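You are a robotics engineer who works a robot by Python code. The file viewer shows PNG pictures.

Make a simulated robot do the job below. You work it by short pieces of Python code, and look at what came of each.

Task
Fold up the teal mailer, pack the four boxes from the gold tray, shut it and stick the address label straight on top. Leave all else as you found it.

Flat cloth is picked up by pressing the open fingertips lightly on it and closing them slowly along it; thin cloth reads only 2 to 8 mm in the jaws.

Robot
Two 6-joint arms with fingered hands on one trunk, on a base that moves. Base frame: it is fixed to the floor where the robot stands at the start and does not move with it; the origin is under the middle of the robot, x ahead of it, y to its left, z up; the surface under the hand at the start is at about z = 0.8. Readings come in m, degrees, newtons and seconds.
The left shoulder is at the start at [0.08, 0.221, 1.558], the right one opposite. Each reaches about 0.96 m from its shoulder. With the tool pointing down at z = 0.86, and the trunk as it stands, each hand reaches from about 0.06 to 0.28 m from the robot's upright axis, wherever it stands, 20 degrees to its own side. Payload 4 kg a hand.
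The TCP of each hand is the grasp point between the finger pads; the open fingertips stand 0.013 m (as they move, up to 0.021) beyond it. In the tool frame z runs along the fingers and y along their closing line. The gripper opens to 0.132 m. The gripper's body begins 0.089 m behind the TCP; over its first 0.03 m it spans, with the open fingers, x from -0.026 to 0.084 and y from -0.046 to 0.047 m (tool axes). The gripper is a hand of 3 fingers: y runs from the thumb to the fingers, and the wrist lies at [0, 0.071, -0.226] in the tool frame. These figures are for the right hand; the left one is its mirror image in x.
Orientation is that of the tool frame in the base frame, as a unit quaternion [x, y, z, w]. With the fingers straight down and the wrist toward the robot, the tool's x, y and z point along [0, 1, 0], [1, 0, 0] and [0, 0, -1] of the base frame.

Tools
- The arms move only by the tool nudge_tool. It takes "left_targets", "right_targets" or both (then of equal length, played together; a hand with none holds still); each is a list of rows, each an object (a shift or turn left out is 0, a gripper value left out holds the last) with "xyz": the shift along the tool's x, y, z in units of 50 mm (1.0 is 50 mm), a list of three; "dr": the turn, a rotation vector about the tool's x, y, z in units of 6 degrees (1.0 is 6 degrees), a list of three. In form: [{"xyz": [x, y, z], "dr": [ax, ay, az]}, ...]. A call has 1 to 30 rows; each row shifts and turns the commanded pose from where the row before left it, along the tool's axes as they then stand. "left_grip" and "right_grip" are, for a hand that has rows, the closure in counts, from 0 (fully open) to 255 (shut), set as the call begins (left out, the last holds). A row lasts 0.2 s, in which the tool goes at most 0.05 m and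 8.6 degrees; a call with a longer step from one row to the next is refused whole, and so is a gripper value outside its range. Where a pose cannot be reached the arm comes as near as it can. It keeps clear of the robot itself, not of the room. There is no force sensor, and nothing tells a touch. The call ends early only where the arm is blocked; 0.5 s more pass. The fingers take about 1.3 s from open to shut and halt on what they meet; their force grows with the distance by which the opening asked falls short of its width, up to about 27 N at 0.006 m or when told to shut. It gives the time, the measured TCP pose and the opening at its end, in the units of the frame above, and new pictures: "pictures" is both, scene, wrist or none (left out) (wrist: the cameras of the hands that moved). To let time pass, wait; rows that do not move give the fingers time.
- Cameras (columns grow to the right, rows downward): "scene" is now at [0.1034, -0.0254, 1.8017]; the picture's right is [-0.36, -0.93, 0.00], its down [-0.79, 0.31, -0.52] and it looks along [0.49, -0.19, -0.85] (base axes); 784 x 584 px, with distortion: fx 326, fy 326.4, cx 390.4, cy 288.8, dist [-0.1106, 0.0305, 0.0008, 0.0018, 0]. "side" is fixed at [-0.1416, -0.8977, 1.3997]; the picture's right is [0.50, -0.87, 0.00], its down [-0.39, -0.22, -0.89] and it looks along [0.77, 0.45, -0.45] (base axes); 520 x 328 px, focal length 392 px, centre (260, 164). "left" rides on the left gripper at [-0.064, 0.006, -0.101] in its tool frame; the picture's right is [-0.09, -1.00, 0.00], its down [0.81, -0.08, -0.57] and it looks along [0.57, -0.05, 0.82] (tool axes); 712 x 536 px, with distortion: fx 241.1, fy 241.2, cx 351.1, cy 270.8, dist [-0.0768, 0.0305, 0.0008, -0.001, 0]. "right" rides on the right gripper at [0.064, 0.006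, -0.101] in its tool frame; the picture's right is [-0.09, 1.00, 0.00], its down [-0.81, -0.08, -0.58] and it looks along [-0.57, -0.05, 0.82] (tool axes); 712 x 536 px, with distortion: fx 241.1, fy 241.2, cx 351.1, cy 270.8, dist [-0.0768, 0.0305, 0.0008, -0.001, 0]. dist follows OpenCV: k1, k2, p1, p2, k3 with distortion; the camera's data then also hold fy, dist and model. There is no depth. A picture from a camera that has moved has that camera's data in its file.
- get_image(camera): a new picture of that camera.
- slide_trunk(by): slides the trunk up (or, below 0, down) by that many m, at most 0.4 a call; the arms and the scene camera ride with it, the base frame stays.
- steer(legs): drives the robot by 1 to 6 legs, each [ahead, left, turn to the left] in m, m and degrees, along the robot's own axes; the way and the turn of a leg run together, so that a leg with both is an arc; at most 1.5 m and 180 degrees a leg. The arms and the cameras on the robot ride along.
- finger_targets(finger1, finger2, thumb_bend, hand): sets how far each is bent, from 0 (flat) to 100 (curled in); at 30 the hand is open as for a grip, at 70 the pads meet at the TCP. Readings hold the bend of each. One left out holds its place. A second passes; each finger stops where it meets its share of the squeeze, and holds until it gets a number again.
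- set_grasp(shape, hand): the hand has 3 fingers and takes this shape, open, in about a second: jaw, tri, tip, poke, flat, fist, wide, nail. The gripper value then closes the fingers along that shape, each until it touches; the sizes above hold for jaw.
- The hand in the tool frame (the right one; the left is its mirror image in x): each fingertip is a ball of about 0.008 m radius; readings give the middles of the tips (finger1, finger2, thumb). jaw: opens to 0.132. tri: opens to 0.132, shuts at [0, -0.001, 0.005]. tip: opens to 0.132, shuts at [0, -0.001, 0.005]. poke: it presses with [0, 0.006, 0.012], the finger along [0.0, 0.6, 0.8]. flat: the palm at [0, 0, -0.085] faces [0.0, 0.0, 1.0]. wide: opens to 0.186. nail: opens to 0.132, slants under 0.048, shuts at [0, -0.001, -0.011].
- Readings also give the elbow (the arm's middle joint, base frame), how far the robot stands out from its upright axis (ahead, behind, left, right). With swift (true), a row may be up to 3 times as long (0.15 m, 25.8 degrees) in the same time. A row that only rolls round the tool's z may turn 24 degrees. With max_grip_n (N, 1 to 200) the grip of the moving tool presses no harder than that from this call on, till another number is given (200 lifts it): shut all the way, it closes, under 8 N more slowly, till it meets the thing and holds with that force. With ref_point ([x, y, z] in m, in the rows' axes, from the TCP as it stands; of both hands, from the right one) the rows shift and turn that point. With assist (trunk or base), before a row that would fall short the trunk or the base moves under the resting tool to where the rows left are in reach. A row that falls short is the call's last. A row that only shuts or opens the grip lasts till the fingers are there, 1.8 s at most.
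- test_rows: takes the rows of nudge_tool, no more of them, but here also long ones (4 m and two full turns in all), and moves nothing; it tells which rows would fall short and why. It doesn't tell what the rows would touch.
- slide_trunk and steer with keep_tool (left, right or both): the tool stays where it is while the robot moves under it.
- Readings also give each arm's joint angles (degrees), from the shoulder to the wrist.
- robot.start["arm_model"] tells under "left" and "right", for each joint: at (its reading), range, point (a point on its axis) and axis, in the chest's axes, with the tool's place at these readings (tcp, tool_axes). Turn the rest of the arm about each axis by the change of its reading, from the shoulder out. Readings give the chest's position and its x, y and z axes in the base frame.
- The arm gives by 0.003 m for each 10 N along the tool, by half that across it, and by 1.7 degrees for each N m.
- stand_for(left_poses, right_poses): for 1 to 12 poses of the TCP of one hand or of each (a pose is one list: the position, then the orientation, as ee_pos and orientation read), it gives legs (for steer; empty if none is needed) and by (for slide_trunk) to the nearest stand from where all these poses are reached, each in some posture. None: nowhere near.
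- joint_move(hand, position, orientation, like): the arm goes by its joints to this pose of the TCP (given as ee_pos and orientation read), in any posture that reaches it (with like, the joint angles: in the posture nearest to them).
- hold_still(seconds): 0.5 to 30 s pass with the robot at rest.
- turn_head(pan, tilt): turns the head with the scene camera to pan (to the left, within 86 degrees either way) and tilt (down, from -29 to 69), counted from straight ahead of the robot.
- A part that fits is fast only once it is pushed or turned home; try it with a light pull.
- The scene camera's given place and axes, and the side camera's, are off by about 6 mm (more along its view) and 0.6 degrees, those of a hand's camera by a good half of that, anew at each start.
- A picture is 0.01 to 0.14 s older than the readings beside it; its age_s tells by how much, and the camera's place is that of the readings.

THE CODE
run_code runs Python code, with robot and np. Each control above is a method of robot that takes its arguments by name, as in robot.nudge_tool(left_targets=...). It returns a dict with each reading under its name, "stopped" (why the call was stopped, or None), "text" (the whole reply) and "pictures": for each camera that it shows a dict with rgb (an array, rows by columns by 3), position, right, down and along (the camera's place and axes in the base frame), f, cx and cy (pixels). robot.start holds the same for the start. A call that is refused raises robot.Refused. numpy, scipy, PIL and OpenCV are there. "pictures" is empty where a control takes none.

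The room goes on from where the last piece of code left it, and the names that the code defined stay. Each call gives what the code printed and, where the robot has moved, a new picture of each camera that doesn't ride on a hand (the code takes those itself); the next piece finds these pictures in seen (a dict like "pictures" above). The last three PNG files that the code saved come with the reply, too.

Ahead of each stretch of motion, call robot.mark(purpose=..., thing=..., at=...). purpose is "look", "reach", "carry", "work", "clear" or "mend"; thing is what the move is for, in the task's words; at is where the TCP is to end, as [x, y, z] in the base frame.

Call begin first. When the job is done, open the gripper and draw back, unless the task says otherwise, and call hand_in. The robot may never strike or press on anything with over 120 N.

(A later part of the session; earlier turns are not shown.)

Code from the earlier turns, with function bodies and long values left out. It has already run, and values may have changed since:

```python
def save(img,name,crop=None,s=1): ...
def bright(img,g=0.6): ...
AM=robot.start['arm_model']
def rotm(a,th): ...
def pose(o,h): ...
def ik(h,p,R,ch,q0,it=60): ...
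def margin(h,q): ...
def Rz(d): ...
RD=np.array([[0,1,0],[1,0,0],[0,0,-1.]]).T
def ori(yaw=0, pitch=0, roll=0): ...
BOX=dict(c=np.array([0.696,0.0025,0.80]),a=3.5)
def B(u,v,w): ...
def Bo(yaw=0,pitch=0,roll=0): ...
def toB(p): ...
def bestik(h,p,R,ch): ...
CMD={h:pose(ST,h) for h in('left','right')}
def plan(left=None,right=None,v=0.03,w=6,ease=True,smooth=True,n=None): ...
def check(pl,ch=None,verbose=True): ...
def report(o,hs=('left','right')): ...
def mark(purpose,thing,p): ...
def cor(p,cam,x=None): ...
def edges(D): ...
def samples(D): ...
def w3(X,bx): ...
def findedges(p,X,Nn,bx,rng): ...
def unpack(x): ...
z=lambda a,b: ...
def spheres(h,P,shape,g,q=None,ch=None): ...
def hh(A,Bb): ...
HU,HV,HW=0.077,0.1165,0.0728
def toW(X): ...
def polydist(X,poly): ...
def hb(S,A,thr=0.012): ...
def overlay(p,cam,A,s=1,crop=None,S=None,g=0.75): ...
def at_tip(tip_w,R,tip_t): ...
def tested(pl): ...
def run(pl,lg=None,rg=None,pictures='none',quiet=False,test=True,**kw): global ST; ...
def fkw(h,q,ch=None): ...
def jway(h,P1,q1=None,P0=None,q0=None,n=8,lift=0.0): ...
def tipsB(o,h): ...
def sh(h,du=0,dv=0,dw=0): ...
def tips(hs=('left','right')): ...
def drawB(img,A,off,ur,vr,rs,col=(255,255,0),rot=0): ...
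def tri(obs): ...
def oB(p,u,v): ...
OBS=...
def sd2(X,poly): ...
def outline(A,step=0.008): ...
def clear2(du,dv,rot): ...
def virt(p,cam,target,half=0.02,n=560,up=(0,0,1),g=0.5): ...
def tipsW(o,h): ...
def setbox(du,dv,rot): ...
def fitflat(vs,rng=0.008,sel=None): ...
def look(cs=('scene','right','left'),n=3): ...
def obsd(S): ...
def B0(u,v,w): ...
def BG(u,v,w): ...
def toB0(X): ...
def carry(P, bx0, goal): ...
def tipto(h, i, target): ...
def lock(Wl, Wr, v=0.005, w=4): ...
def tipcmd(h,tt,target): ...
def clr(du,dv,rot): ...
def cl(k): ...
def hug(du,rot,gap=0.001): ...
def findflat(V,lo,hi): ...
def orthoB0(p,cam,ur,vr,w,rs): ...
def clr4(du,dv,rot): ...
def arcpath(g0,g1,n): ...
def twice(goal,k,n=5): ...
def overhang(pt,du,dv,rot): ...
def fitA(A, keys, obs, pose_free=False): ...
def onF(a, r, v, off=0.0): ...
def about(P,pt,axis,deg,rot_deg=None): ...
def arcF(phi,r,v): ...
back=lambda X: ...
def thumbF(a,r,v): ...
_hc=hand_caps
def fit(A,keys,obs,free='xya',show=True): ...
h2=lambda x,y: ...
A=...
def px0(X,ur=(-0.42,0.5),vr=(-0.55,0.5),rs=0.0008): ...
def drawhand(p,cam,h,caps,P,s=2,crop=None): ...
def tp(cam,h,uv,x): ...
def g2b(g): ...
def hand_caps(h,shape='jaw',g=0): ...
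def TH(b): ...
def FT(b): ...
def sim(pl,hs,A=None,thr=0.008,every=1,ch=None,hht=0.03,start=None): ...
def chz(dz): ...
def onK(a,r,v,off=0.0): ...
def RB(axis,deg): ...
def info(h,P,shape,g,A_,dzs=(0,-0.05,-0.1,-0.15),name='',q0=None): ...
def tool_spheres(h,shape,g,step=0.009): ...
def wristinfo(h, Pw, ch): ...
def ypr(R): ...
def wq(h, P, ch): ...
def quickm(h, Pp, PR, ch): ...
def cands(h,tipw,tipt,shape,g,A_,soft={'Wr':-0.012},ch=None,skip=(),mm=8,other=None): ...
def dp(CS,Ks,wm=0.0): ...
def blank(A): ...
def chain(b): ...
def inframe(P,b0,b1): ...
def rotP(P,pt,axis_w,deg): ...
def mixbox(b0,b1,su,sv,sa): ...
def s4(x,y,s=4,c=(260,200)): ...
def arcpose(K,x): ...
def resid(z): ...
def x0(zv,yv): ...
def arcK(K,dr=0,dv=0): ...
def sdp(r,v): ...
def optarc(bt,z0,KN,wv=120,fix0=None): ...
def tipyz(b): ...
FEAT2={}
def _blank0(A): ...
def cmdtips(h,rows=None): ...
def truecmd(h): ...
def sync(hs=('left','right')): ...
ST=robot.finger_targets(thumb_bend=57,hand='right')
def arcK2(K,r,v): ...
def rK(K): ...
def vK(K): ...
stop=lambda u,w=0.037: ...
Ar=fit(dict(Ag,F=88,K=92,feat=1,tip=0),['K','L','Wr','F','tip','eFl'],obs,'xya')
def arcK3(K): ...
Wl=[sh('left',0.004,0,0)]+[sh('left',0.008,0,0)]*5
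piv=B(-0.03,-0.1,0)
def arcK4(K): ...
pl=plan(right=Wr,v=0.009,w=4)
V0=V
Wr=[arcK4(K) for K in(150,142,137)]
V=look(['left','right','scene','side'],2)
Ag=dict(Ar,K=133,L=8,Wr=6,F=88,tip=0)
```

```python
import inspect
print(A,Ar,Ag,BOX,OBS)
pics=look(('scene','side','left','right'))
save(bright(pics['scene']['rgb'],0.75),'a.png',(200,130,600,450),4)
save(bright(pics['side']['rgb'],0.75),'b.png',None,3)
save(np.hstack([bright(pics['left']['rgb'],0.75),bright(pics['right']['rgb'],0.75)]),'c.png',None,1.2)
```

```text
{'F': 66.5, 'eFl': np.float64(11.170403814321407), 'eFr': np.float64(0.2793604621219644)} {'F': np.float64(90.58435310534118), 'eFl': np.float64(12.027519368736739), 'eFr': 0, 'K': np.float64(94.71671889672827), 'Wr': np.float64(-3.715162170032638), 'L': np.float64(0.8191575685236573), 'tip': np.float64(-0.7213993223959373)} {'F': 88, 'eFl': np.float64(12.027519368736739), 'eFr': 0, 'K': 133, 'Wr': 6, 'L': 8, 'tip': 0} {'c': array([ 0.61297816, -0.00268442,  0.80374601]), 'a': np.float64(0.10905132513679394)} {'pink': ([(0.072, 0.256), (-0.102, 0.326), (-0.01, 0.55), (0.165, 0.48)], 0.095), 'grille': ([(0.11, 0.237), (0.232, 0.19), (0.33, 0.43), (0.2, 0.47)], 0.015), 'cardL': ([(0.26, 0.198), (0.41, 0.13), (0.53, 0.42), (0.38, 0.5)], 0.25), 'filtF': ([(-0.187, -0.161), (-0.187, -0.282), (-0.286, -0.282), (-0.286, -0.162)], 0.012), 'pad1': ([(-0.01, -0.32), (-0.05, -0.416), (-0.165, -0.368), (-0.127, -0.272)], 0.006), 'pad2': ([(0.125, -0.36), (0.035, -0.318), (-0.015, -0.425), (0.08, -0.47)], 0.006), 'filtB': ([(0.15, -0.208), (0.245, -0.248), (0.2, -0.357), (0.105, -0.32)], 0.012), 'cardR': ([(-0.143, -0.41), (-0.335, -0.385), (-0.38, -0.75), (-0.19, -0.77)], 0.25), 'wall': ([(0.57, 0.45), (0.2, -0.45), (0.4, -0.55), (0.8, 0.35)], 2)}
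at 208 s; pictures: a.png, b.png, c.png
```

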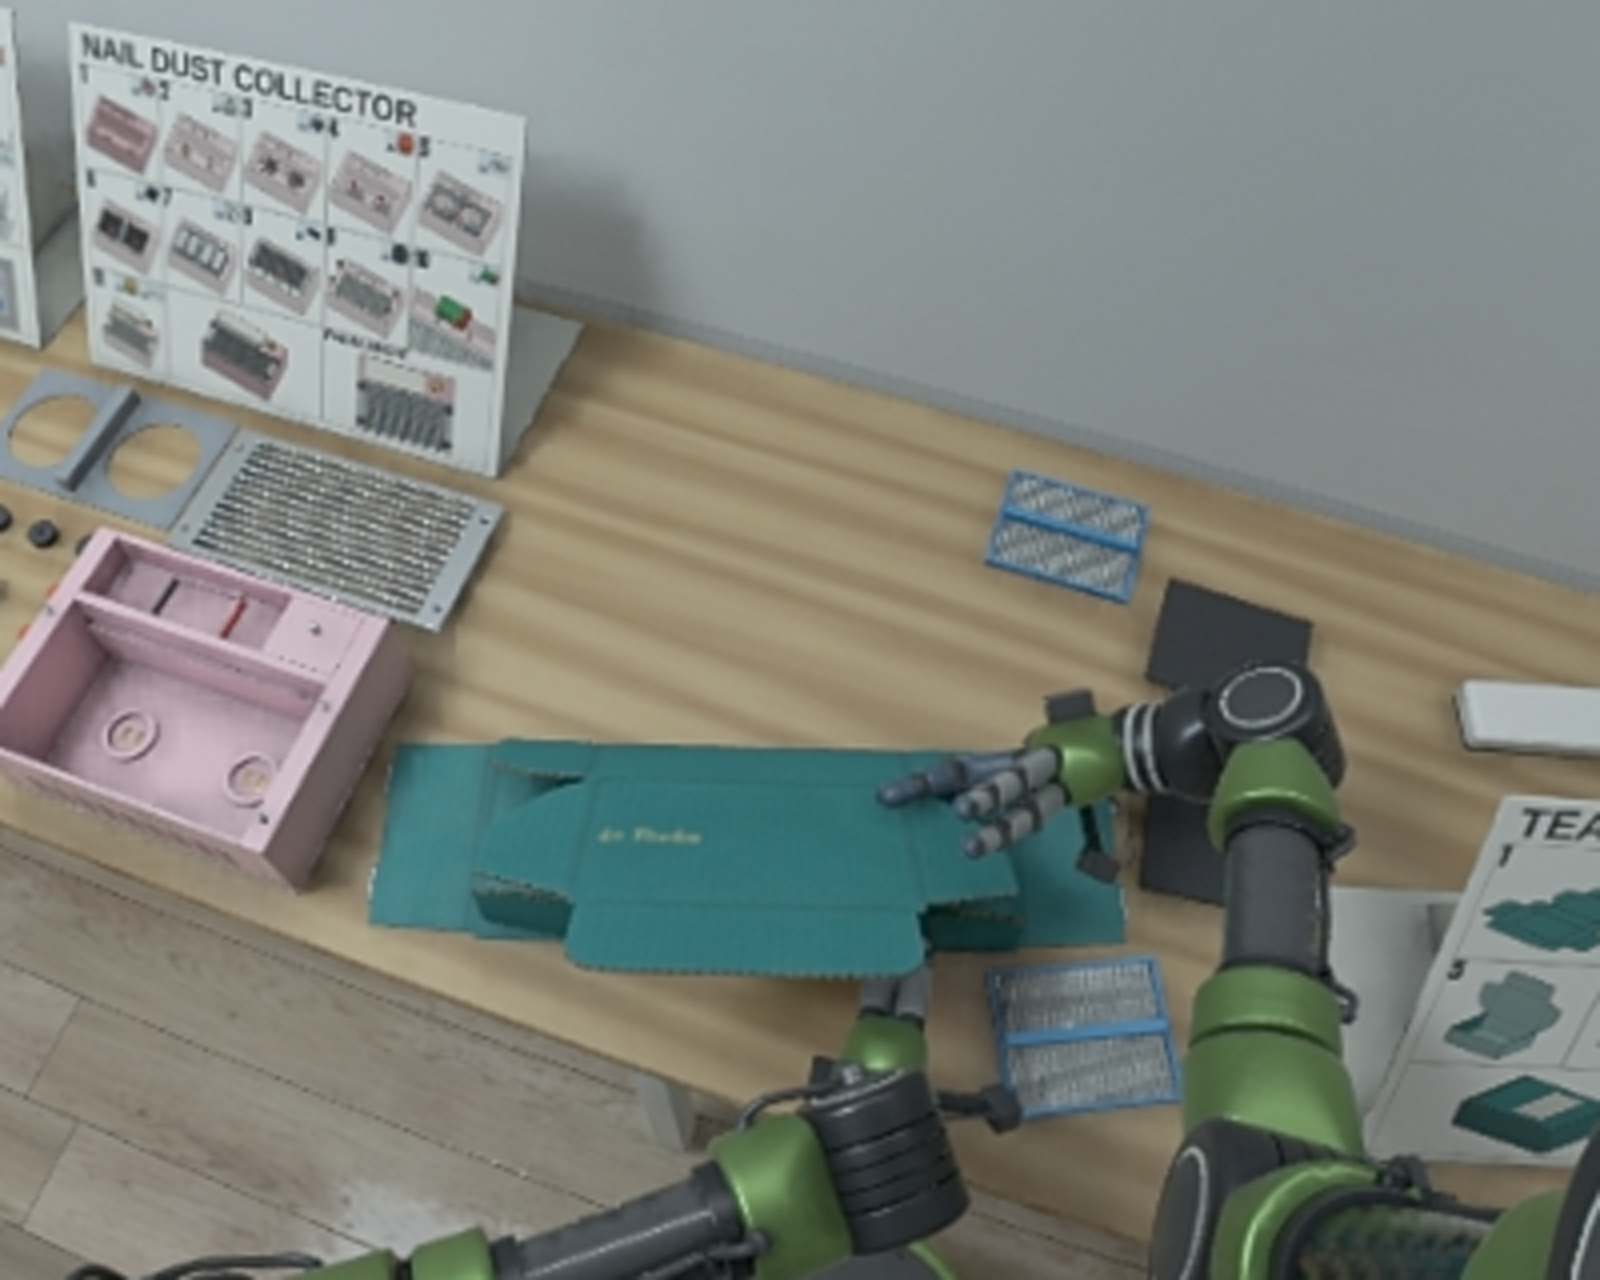

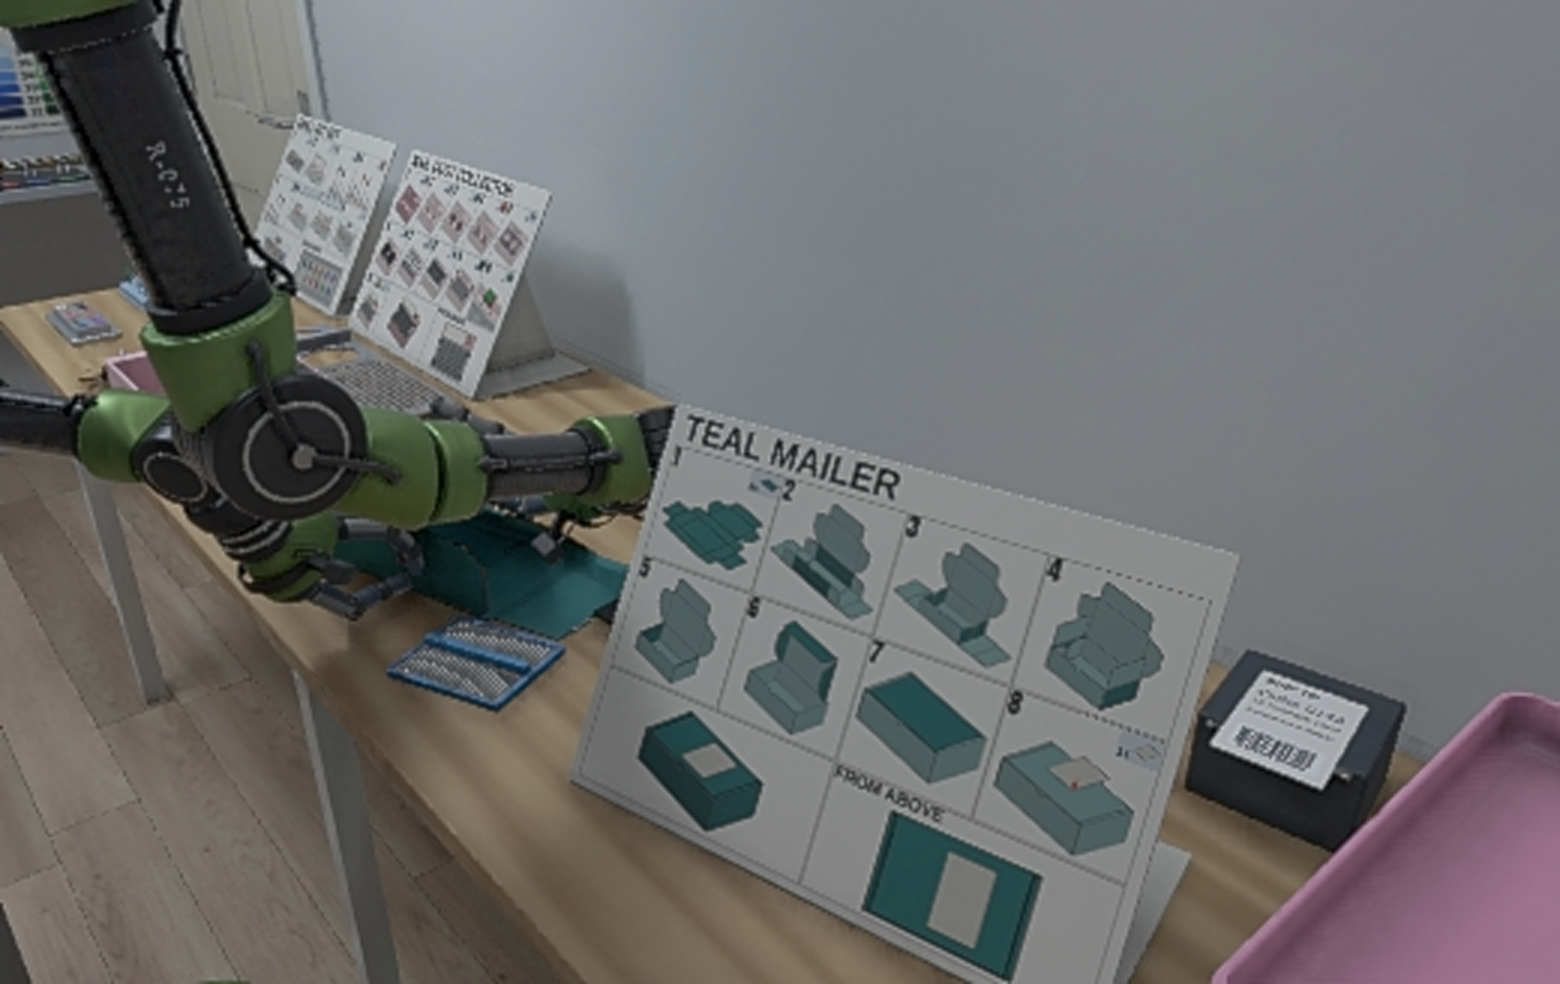

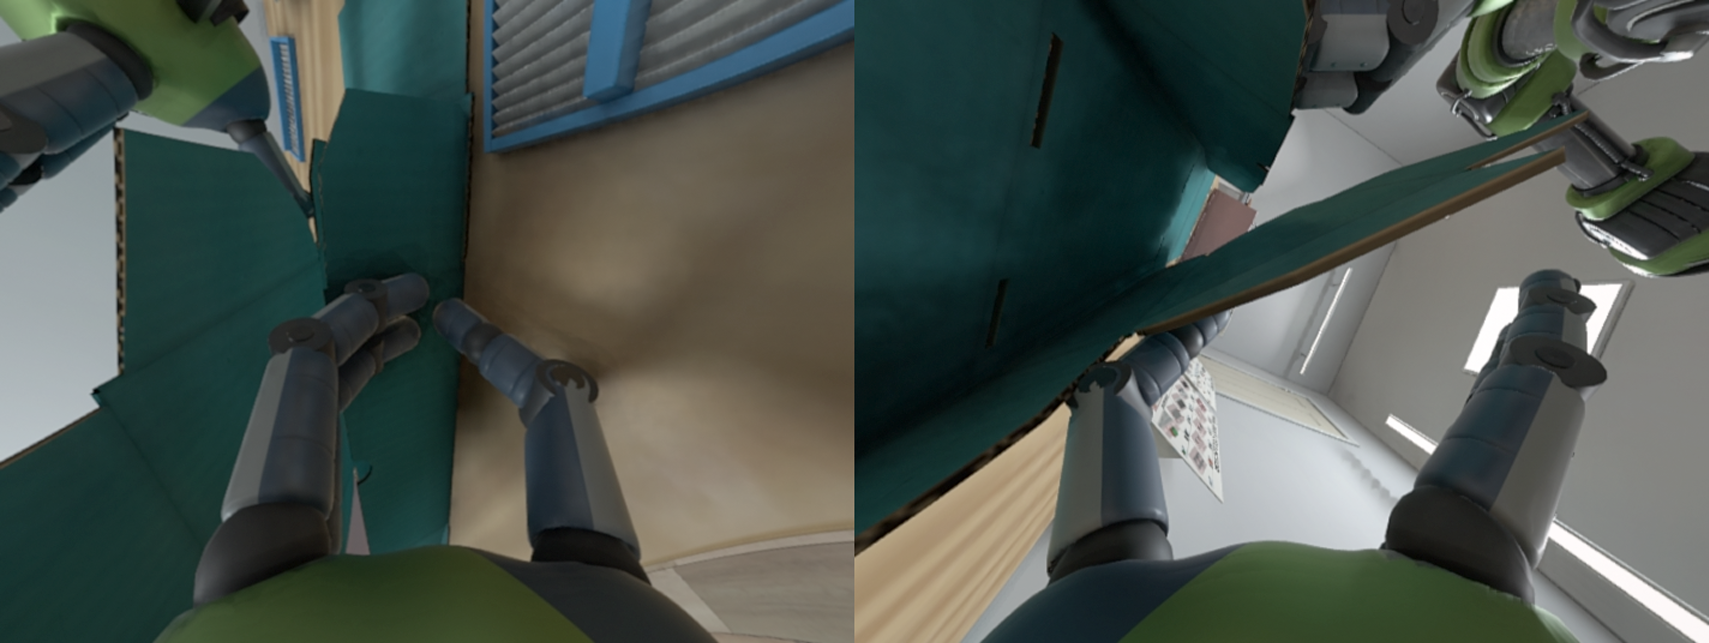

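```python
print(_hc('right','jaw',0))
for b in (0,10,20,30,40,50,60,70,80): print(b,np.round(chain(b),4).tolist())
print(ST['text'])
```

```text
[(array([ 0.012,  0.032, -0.097]), array([ 0.012 ,  0.0603, -0.05  ]), 0.0125, 'f10'), (array([ 0.012 ,  0.0603, -0.05  ]), array([ 0.012  ,  0.06868, -0.021  ]), 0.0105, 'f11'), (array([ 0.012  ,  0.06868, -0.021  ]), array([0.012, 0.074, 0.005]), 0.008, 'f12'), (array([-0.012,  0.032, -0.097]), array([-0.012 ,  0.0603, -0.05  ]), 0.0125, 'f20'), (array([-0.012 ,  0.0603, -0.05  ]), array([-0.012  ,  0.06868, -0.021  ]), 0.0105, 'f21'), (array([-0.012  ,  0.06868, -0.021  ]), array([-0.012,  0.074,  0.005]), 0.008, 'f22'), (array([ 0.   , -0.032, -0.099]), array([ 0.     , -0.05808, -0.051  ]), 0.0125, 'th0'), (array([ 0.     , -0.05808, -0.051  ]), array([ 0.     , -0.06768, -0.019  ]), 0.0105, 'th1'), (array([ 0.     , -0.06768, -0.019  ]), array([ 0.   , -0.075,  0.004]), 0.008, 'th2'), (array([ 0.   , -0.02 , -0.112]), array([ 0.   ,  0.02 , -0.112]), 0.029, 'palm'), (array([ 0.03 ,  0.006, -0.12 ]), array([ 0.068,  0.006, -0.108]), 0.017, 'cam'), (array([ 0.   ,  0.005, -0.14 ]), array([ 0.   ,  0.06 , -0.213]), 0.036, 'neck'), (array([ 0.   ,  0.071, -0.226]), array([ 0.   ,  0.071, -0.226]), 0.058, 'wrist')]
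0 [[0.033, -0.094], [0.0704, -0.0639], [0.0916, -0.0373], [0.1022, -0.013]]
10 [[0.033, -0.094], [0.0671, -0.0602], [0.0853, -0.0315], [0.0933, -0.0062]]
20 [[0.033, -0.094], [0.0633, -0.0568], [0.0785, -0.0264], [0.0838, -0.0004]]
30 [[0.033, -0.094], [0.0574, -0.0527], [0.0704, -0.0213], [0.074, 0.005]]
40 [[0.033, -0.094], [0.0609, -0.0549], [0.0628, -0.021], [0.0575, 0.005]]
50 [[0.033, -0.094], [0.0575, -0.0527], [0.0519, -0.0192], [0.041, 0.005]]
60 [[0.033, -0.094], [0.0502, -0.0492], [0.0392, -0.017], [0.0245, 0.005]]
70 [[0.033, -0.094], [0.039, -0.0464], [0.0248, -0.0155], [0.008, 0.005]]
80 [[0.033, -0.094], [0.0359, -0.0461], [0.0159, -0.0204], [-0.0039, -0.0082]]
time: 207.3
left_ee_pos: [0.5196, -0.1006, 0.8362]
left_orientation: [0.68, 0.55, 0.305, 0.376]
left_grip_width: 0.0024
left_shape: jaw
left_bend: [69.0, 68.0, 69.0]
left_fingertips: [[-0.0118, 0.009, 0.0054], [0.0117, 0.0109, 0.0056], [-0.0002, -0.0114, 0.0034]]
left_joint angles: [-69.0, -9.8, 0.0, 94.8, -15.6, -75.5, 59.4]
left_elbow: [0.2481, 0.2447, 1.0815]
right_ee_pos: [0.6097, -0.1095, 0.9016]
right_orientation: [-0.288, 0.663, 0.681, 0.119]
right_grip_width: 0.1184
right_shape: fingers
right_bend: [1.0, 0.0, 60.0]
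right_fingertips: [[0.0119, 0.1026, -0.013], [-0.0116, 0.1037, -0.0126], [0.0002, -0.0287, 0.0057]]
right_joint angles: [17.5, 3.3, 0.0, 73.4, 55.0, -86.6, -146.1]
right_elbow: [0.3139, -0.2373, 1.0879]
right joints allow a turn about the tool's z of: [60.0, -20.0]
trunk travel left (down, up): [-0.711, 0.129]
robot x, y, heading: [0.1794, -0.0021, 0.4]
stands out: [0.511, 0.29, 0.314, 0.4]
chest position: [0.1776, -0.0007, 1.4599]
chest axes: [[1.0, 0.0032, -0.0012], [-0.0032, 1.0, 0.0006], [0.0012, -0.0006, 1.0]]
head pan, tilt: [-0.1, 59.9]
at 208 s; pictures: none, as the robot has not moved
```

```python
Pn=blank({})
for k in ('eKr','eFr','Wr','T','F','Sr','Pr','Ir'): print(k,Pn[k].round(4)[:,:2].tolist())
for K in (70,75,80,85,90):
    X=blank({'K':K,'eKr':90})['eKr']; print(K,X.round(4).tolist())
p=pics['scene']
save(np.hstack([overlay(p,'scene',None,5,(400,290,500,390)),overlay(p,'scene',Ag,5,(400,290,500,390))]),'a.png')
save(overlay(pics['left'],'left',Ag,2,(0,0,712,536)),'b.png')
```

```text
eKr [[0.0795, -0.1135], [0.0795, -0.187], [0.132, -0.187], [0.1452, -0.163], [0.147, -0.1135]]
eFr [[-0.0795, -0.1135], [-0.0795, -0.187], [-0.132, -0.187], [-0.1452, -0.163], [-0.147, -0.1135]]
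Wr [[0.153, -0.1075], [0.159, -0.124], [0.175, -0.143], [0.194, -0.157], [0.219, -0.171], [0.271, -0.171], [0.295, -0.1075]]
T [[0.3, -0.1023], [0.354, -0.1023], [0.3666, -0.09], [0.3666, 0.09], [0.354, 0.1023], [0.3, 0.1023]]
F [[-0.077, -0.1135], [-0.1496, -0.1135], [-0.1496, 0.1135], [-0.077, 0.1135]]
Sr [[-0.077, -0.1175], [-0.077, -0.19], [0.077, -0.19], [0.077, -0.1175]]
Pr [[-0.074, -0.19], [-0.074, -0.1975], [0.074, -0.1975], [0.074, -0.19]]
Ir [[-0.074, -0.1975], [-0.071, -0.269], [0.071, -0.269], [0.074, -0.1975]]
70 [[0.0779, -0.1135, 0.0023], [0.0088, -0.1135, 0.0275], [0.0267, -0.1135, 0.0768], [0.0538, -0.1135, 0.081], [0.1009, -0.1135, 0.0658]]
75 [[0.0776, -0.1135, 0.0024], [0.0067, -0.1135, 0.0214], [0.0202, -0.1135, 0.0721], [0.0468, -0.1135, 0.0787], [0.0951, -0.1135, 0.0676]]
80 [[0.0774, -0.1135, 0.0025], [0.0051, -0.1135, 0.0152], [0.0142, -0.1135, 0.0669], [0.0401, -0.1135, 0.0758], [0.0892, -0.1135, 0.0689]]
85 [[0.0772, -0.1135, 0.0025], [0.004, -0.1135, 0.0089], [0.0086, -0.1135, 0.0612], [0.0336, -0.1135, 0.0723], [0.0831, -0.1135, 0.0697]]
90 [[0.077, -0.1135, 0.0025], [0.0035, -0.1135, 0.0025], [0.0035, -0.1135, 0.055], [0.0275, -0.1135, 0.0682], [0.077, -0.1135, 0.07]]
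at 208 s; pictures: a.png, b.png
```

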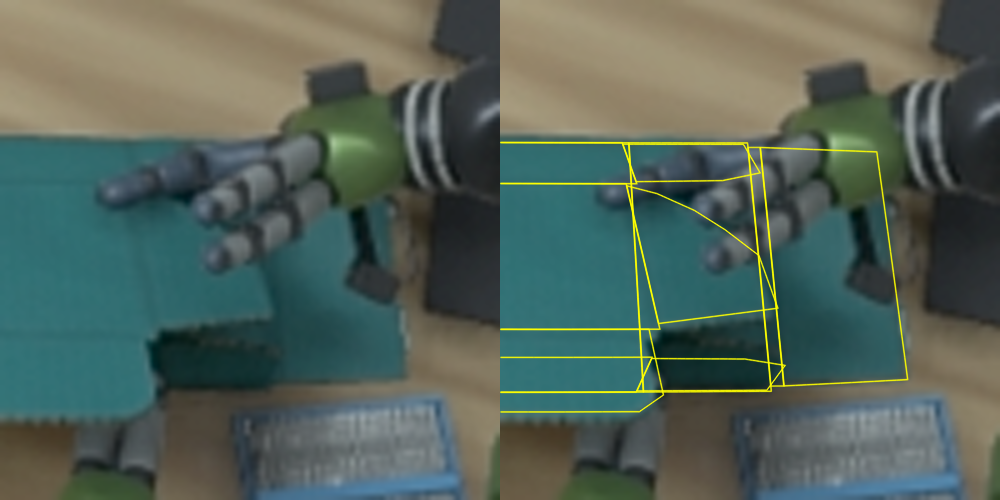

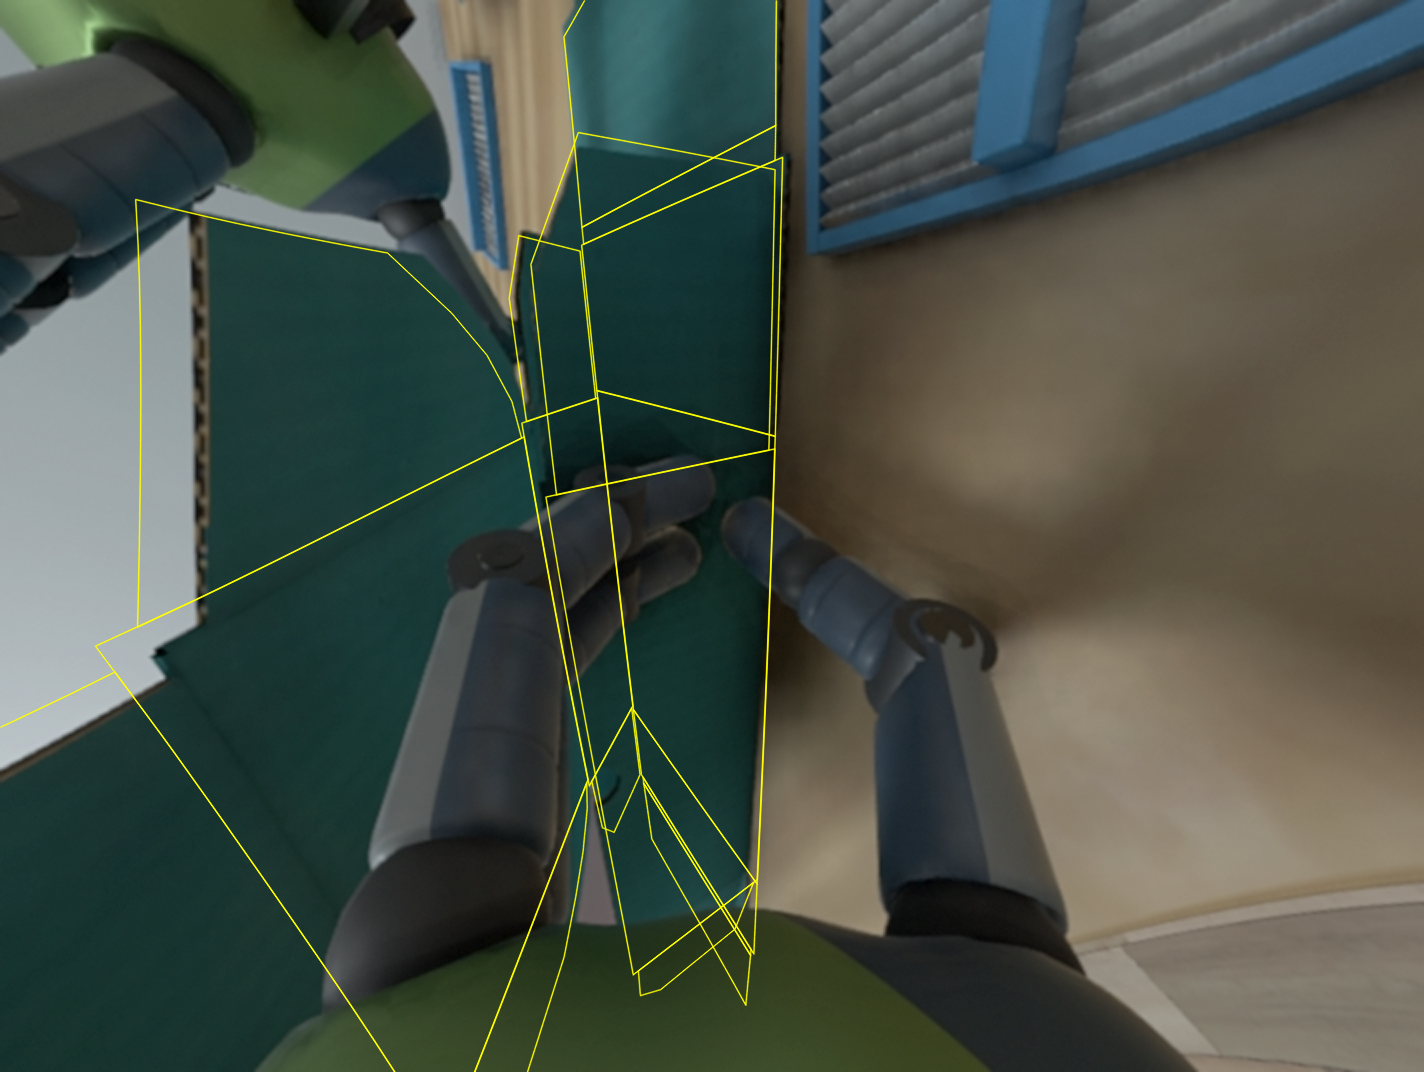

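```python
def wallR(a,lean,flip=False):
    # tool aligned with front wall at angle a; y normal to it (inward unless flip); lean>0: fingers point toward +v
    R=Rz(BOX['a'])@rotm((0,1,0),np.radians(a-90))@rotm((1,0,0),np.radians(lean))@RD
    return R@Rz(180) if flip else R
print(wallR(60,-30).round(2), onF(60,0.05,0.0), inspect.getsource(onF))
for flip in (False,True):
  for a in (60,75,90):
    for lean in (0,-20,-35,-50):
        R=wallR(a,lean,flip); p=onF(a,0.052,0.035)+[0.02,0,0]
        out=[]
        for dz,dx in ((0,0),(0.12,0),(0.12,0.05)):
            c,C=chz(dz); m,q=bestik('left',p,R,(c+[dx,0,0],C)); out.append(None if m is None else int(m))
        print(flip,a,lean,out,None if q is None else q.round(0))
print(AM['left']['range'],AM['right']['range'])
```

```text
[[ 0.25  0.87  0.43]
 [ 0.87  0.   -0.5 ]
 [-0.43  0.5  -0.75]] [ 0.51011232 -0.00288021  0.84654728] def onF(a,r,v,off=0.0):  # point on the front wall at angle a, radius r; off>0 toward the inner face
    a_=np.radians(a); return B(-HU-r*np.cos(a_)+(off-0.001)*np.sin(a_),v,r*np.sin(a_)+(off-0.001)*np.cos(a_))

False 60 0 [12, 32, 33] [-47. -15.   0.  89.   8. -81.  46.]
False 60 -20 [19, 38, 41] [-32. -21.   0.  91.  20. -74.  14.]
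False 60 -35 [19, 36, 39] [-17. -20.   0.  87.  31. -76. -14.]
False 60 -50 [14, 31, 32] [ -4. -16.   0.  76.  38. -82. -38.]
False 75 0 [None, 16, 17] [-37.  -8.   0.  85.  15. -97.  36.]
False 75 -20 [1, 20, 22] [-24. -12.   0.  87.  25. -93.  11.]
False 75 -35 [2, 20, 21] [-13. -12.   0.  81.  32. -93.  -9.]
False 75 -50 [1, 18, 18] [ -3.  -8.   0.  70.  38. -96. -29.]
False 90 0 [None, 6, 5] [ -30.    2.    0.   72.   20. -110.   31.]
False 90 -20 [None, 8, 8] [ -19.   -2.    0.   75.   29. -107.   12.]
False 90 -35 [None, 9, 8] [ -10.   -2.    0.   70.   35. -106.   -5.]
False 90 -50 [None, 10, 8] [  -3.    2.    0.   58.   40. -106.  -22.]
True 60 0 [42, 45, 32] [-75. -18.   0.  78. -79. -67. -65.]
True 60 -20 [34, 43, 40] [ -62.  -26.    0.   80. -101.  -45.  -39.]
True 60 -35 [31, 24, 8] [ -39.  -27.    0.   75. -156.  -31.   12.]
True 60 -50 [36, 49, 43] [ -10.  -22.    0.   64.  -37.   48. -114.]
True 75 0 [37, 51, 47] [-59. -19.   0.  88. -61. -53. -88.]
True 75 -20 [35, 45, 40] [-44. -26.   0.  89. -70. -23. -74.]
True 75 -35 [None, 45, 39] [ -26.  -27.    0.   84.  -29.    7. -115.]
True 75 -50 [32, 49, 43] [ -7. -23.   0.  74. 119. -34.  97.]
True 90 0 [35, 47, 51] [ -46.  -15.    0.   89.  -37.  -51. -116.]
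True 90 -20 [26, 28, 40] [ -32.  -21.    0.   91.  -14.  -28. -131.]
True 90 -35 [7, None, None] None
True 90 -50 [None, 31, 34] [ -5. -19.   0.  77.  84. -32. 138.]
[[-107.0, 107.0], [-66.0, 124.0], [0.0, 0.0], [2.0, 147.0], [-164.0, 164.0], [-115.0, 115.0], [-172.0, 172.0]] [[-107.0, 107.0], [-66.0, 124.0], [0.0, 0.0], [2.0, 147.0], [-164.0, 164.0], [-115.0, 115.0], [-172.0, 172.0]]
at 208 s; pictures: none, as the robot has not moved
```

```python
for nm,p,R in (('earK0',B(0.14,-0.16,0.04),Bo(90,60,0)),('earK1',B(0.06,-0.07,0.04),Bo(90,60,0)),('earF0',B(-0.09,-0.16,0.04),Bo(90,60,0)),('flap',B(0.02,-0.24,0.05),Bo(90,58,0)),('S90',B(0.02,-0.125,0.08),Bo(90,85,0)),('S45',B(0.02,-0.115,0.07),Bo(90,45,0)),('end',B(0.02,-0.115,0.04),Bo(90,0,0)),('end-15',B(0.02,-0.115,0.04),Bo(90,-15,0))):
    out=[]
    for dz in (0,0.06,0.12):
        q,e=ik('right',p,R,chz(dz),np.array(ST['right_joint angles']),300); out.append((int(margin('right',q)),round(e,4)))
    print(nm,out,q.round(0))
print(ypr(CMD['right'][1]),toB(CMD['right'][0]),ypr(CMD['left'][1]),toB(CMD['left'][0]))
def wallcoords(p,K):
    x=toB(p); a=np.radians(K); du=x[0]-HU; return du*np.cos(a)+x[2]*np.sin(a), x[1], -du*np.sin(a)+x[2]*np.cos(a)+0.001
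print(wallcoords(CMD['right'][0],134),wallcoords(pose(ST,'right')[0],134))
```

```text
earK0 [(33, np.float64(0.0)), (23, np.float64(0.0001)), (0, np.float64(0.0365))] [  11.   41.    0.    2.   23.  -49. -117.]
earK1 [(30, np.float64(0.0002)), (41, np.float64(0.0001)), (36, np.float64(0.0))] [   2.   18.    0.   38.   23.  -60. -104.]
earF0 [(22, np.float64(0.0)), (32, np.float64(0.0)), (42, np.float64(0.0))] [  21.   -6.    0.   70.   20.  -72. -118.]
flap [(20, np.float64(0.0)), (31, np.float64(0.0)), (44, np.float64(0.0))] [  25.   15.    0.   46.   17.  -70. -122.]
S90 [(22, np.float64(0.0)), (31, np.float64(0.0)), (4, np.float64(0.005))] [  18.   30.    0.    7.   48.  -64. -140.]
S45 [(18, np.float64(0.0)), (28, np.float64(0.0)), (39, np.float64(0.0))] [  1.   3.   0.  72.   5. -75. -92.]
end [(7, np.float64(0.0)), (15, np.float64(0.0)), (25, np.float64(0.0002))] [-25.  11.   0.  60. -36. -90. -59.]
end-15 [(1, np.float64(0.0)), (9, np.float64(0.0001)), (19, np.float64(0.0))] [-31.  20.   0.  42. -45. -96. -49.]
('z', [-0.24, 0.97, -0.04], 'y', [-0.54, -0.1, 0.84]) [-0.00225945 -0.10699084  0.0981531 ] ('z', [0.83, -0.18, -0.53], 'y', [0.52, -0.11, 0.85]) [-0.09336363 -0.09913275  0.03201716]
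(np.float64(0.12566367415175372), np.float64(-0.10699084158120169), np.float64(-0.010168397551420821)) (np.float64(0.12629738634817977), np.float64(-0.10680914479182572), np.float64(-0.009081575714663982))
at 208 s; pictures: none, as the robot has not moved
```

```python
def RK(tilt,pitch,yaw=90): return Rz(BOX['a'])@rotm((0,-1,0),np.radians(tilt))@ori(yaw,pitch,0)
def Pk(K,r,v,off,tilt,pitch): return (onK(K,r,v,off),RK(tilt,pitch))
print(ypr(RK(33,90)))
W=[Pk(124,0.112,-0.107,-0.016,24,90),Pk(112,0.09,-0.107,-0.021,10,85),Pk(100,0.07,-0.11,-0.021,0,78),Pk(86,0.058,-0.125,-0.022,-8,68),Pk(74,0.052,-0.148,-0.024,-12,60),Pk(69,0.05,-0.162,-0.028,-12,57)]
pl=plan(right=W,v=0.012,w=5)
N=len(pl['right']); print(N)
def Kest(i,g):
    # wall angle at which the hand just touches
    S=spheres('right',pl['right'][i],'jaw',g); X=toB(S[0])
    for K in np.arange(140,55,-1.):
        Pn=blank(dict(Ag,K=K,L=max(0,(K-100)*0.3),Wr=8))
        d={n:(polydist(X,Pn[n])-S[1]) for n in('K','L','Wr','eKr')}
        n=min(d,key=lambda n:d[n].min())
        if d[n].min()<0.001: return K,n,S[2][d[n].argmin()],round(float((X[:,2]-S[1]).min()),3)
for i in range(N): print(i,Kest(i,(min(70,6*(i+1)),min(70,58+3*i))),Kest(i,(0,58)))
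check(pl)
```

```text
('z', [0.0, 1.0, -0.0], 'y', [-0.54, 0.0, 0.84])
18
0 (np.float64(134.0), 'eKr', 'th0', 0.044) (np.float64(134.0), 'eKr', 'th0', 0.044)
1 (np.float64(132.0), 'eKr', 'th0', 0.047) (np.float64(133.0), 'eKr', 'th0', 0.044)
2 (np.float64(130.0), 'eKr', 'th0', 0.049) (np.float64(131.0), 'eKr', 'th0', 0.044)
3 (np.float64(128.0), 'eKr', 'th0', 0.051) (np.float64(130.0), 'eKr', 'th0', 0.043)
4 (np.float64(124.0), 'eKr', 'th0', 0.054) (np.float64(127.0), 'eKr', 'th0', 0.042)
5 (np.float64(120.0), 'eKr', 'th0', 0.052) (np.float64(123.0), 'eKr', 'th0', 0.039)
6 (np.float64(114.0), 'eKr', 'th0', 0.048) (np.float64(117.0), 'eKr', 'th0', 0.035)
7 (np.float64(109.0), 'eKr', 'th0', 0.044) (np.float64(112.0), 'eKr', 'th0', 0.031)
8 (np.float64(103.0), 'eKr', 'th0', 0.039) (np.float64(105.0), 'eKr', 'th0', 0.026)
9 (np.float64(98.0), 'L', 'f12', 0.033) (np.float64(98.0), 'eKr', 'th0', 0.021)
10 (np.float64(93.0), 'L', 'f12', 0.029) (np.float64(90.0), 'L', 'f12', 0.018)
11 (np.float64(88.0), 'K', 'f12', 0.027) (np.float64(86.0), 'L', 'f12', 0.016)
12 (np.float64(83.0), 'eKr', 'f12', 0.025) (np.float64(82.0), 'L', 'f12', 0.013)
13 (np.float64(78.0), 'eKr', 'f12', 0.023) (np.float64(79.0), 'L', 'f12', 0.01)
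14 (np.float64(74.0), 'eKr', 'f12', 0.021) (np.float64(76.0), 'L', 'f12', 0.007)
15 (np.float64(70.0), 'eKr', 'f12', 0.019) (np.float64(74.0), 'Wr', 'f12', 0.005)
16 (np.float64(67.0), 'eKr', 'f12', 0.016) (np.float64(72.0), 'Wr', 'f12', 0.003)
17 (np.float64(64.0), 'eKr', 'f12', 0.014) (np.float64(71.0), 'Wr', 'f12', 0.001)
right rows 18 min margin 24 max err 0.0002 max joint step 5 end q [  10.   28.    0.   46.   15.  -89. -101.]
at 208 s; pictures: none, as the robot has not moved
```

```python
mark('clear','teal mailer: ease the back wall off',W[-1][0])
o=run({'right':pl['right'][:10]},rg=250)
print(o['right_bend'])
if min(o['right_bend'])>60:
    o=run({'right':pl['right'][10:]})
report(ST)
pics=look(('scene','side','left','right'))
save(bright(pics['scene']['rgb'],0.75),'a.png',(260,200,540,420),4)
save(bright(pics['left']['rgb'],0.6),'b.png',None,2)
save(bright(pics['right']['rgb'],0.6),'c.png',None,2)
```

```text
right box [ 0.0841 -0.1111  0.0733] err mm [-0.4 -1.6 -1.3] deg 0.2 w 0.0326 bend [52.0, 50.0, 69.0]
[52.0, 50.0, 69.0]
left box [-0.0932 -0.0977  0.0323] err mm [0.2 1.4 0.2] deg 0.2 w 0.0025 bend [69.0, 70.0, 69.0]
right box [ 0.0841 -0.1111  0.0733] err mm [-0.4 -1.6 -1.3] deg 0.2 w 0.0326 bend [52.0, 50.0, 69.0]
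at 212 s; pictures: scene, side, a.png, b.png, c.png
```

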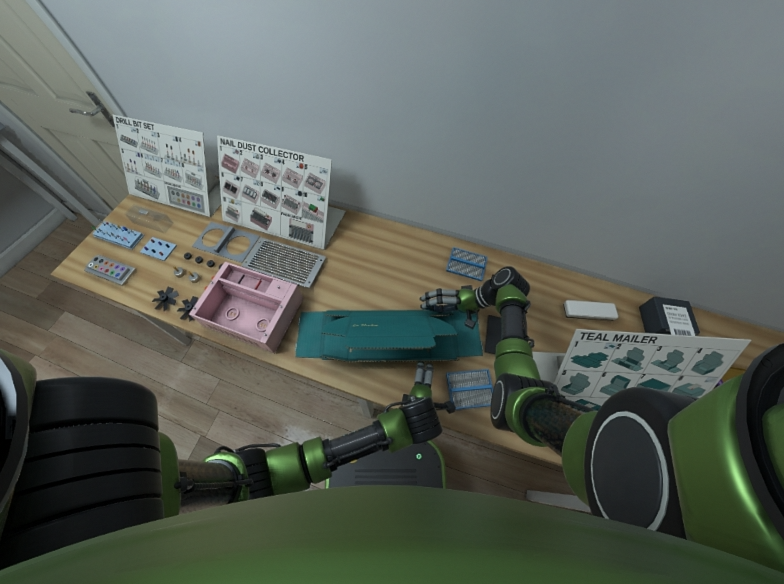

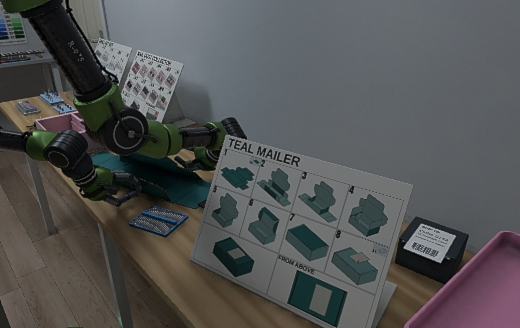

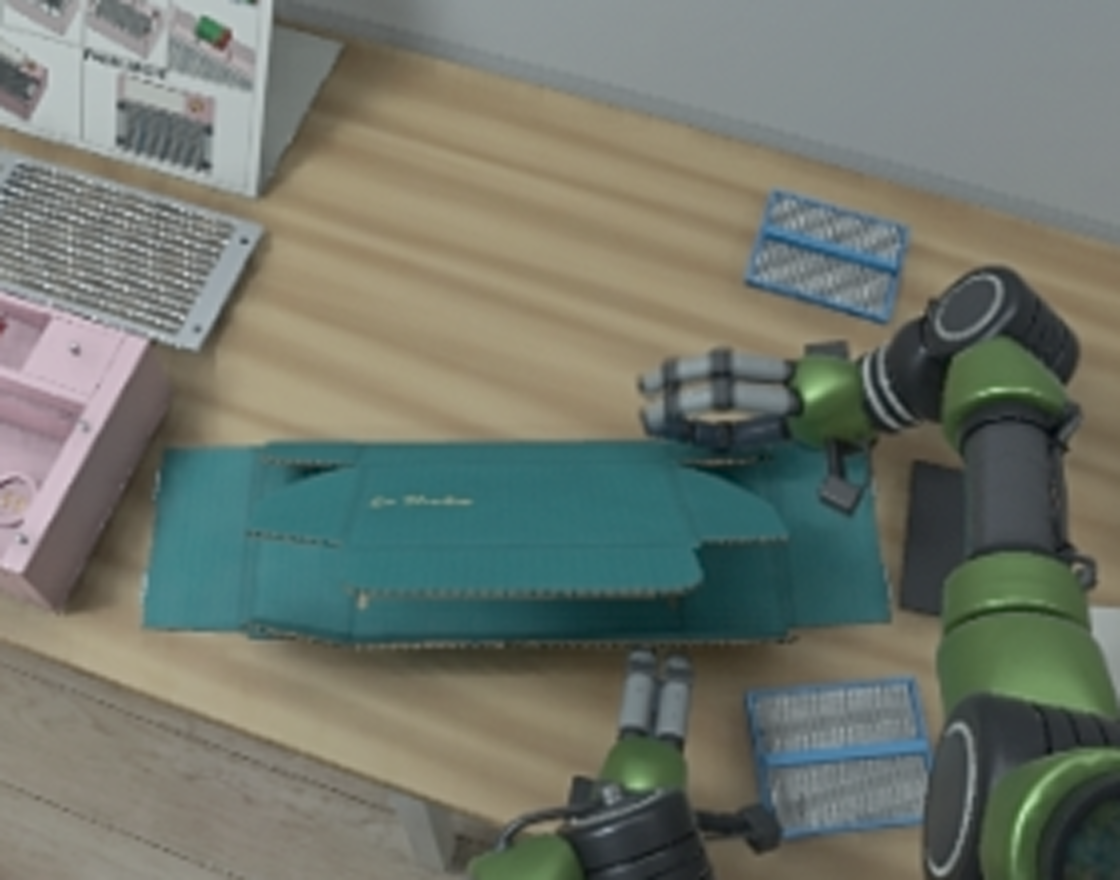

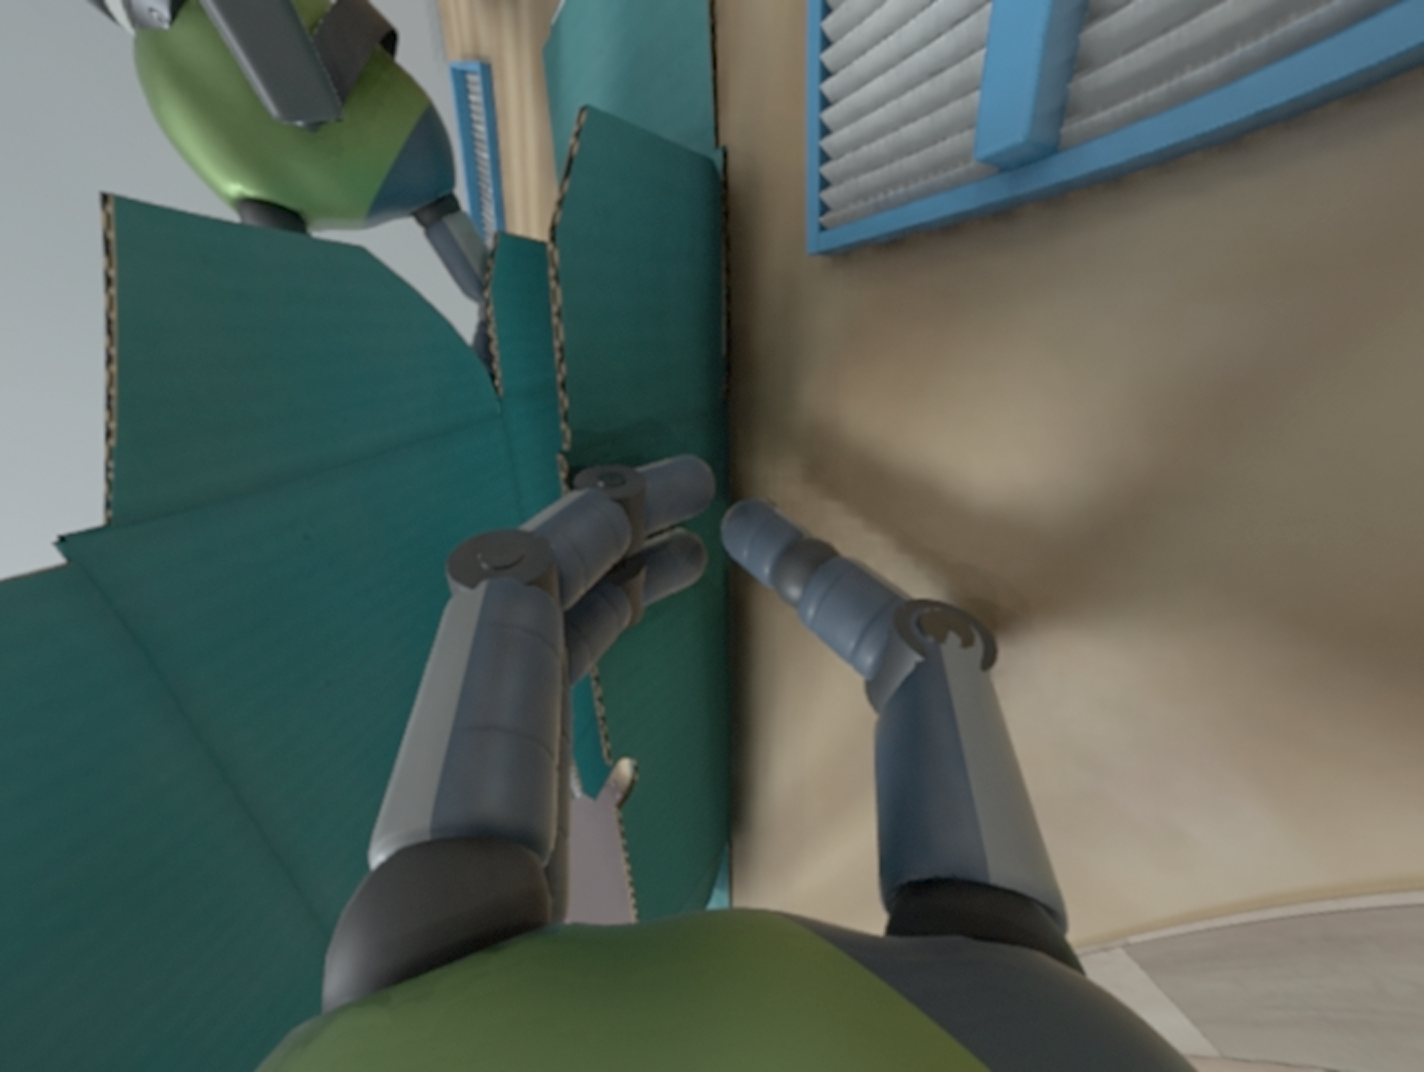

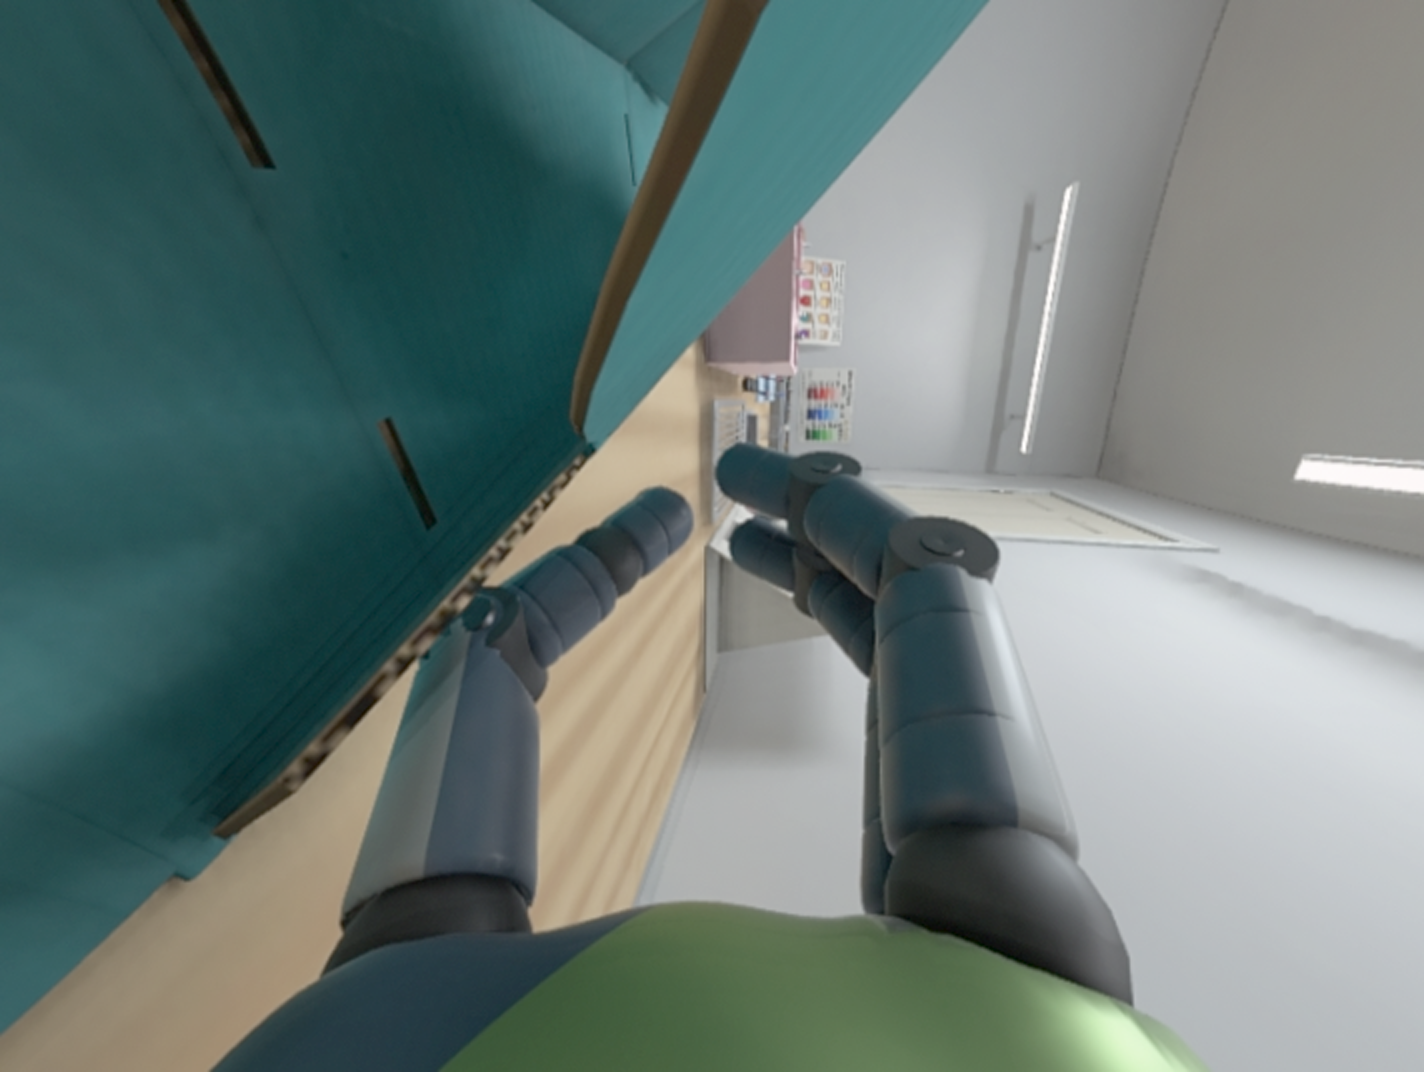

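```python
ST=robot.hold_still(0.5) if False else ST
S_=pics['scene']; L_=pics['left']; R_=pics['right']
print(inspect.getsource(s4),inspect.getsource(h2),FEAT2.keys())
obs=[('scene',S_,('Il',1),s4(143,628)),('scene',S_,('Il',2),s4(163,450)),('scene',S_,('Ir',1),s4(890,621)),
     ('left',L_,('eFr',2),h2(587,106)),('left',L_,('Sr',1),h2(724,148)),('left',L_,('eKr',2),h2(500,233)),('left',L_,('L',0),h2(500,402)),('left',L_,('L',1),h2(106,527)),('left',L_,('Wr',5),h2(108,194)),
     ('right',R_,('eKr',1),h2(218,833)),('right',R_,('Wr',0),h2(585,445)),('scene',S_,('T',1,2),s4(700,580)),('scene',S_,('T',2,3),s4(520,594)),('scene',S_,('L',1,2),s4(520,547))]
Ac=fit(dict(Ag,F=70,K=120,L=0),['F','K','L','Wr','eKr','eFr'],obs)
save(overlay(S_,'scene',Ac,4,(260,200,540,420)),'a.png'); save(overlay(L_,'left',Ac,2),'b.png'); save(overlay(R_,'right',dict(Ac,feat=1),2),'c.png')
print(hb(spheres('right',pose(ST,'right'),'jaw',(69,69)),Ac,0.02),hb(spheres('left',pose(ST,'left'),'jaw',(69,69)),Ac,0.02))
```

```text
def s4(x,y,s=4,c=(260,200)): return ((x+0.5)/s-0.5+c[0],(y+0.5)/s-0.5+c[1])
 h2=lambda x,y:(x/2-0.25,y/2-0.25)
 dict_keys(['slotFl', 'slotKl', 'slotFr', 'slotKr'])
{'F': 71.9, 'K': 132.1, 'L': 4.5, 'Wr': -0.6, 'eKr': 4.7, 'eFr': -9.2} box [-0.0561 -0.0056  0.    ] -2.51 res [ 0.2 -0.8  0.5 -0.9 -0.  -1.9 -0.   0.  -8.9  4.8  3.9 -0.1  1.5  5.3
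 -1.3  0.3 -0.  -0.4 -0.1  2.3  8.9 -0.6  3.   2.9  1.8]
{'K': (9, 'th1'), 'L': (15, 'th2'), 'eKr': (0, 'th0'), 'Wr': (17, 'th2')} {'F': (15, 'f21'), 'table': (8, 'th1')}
at 212 s; pictures: a.png, b.png, c.png
```

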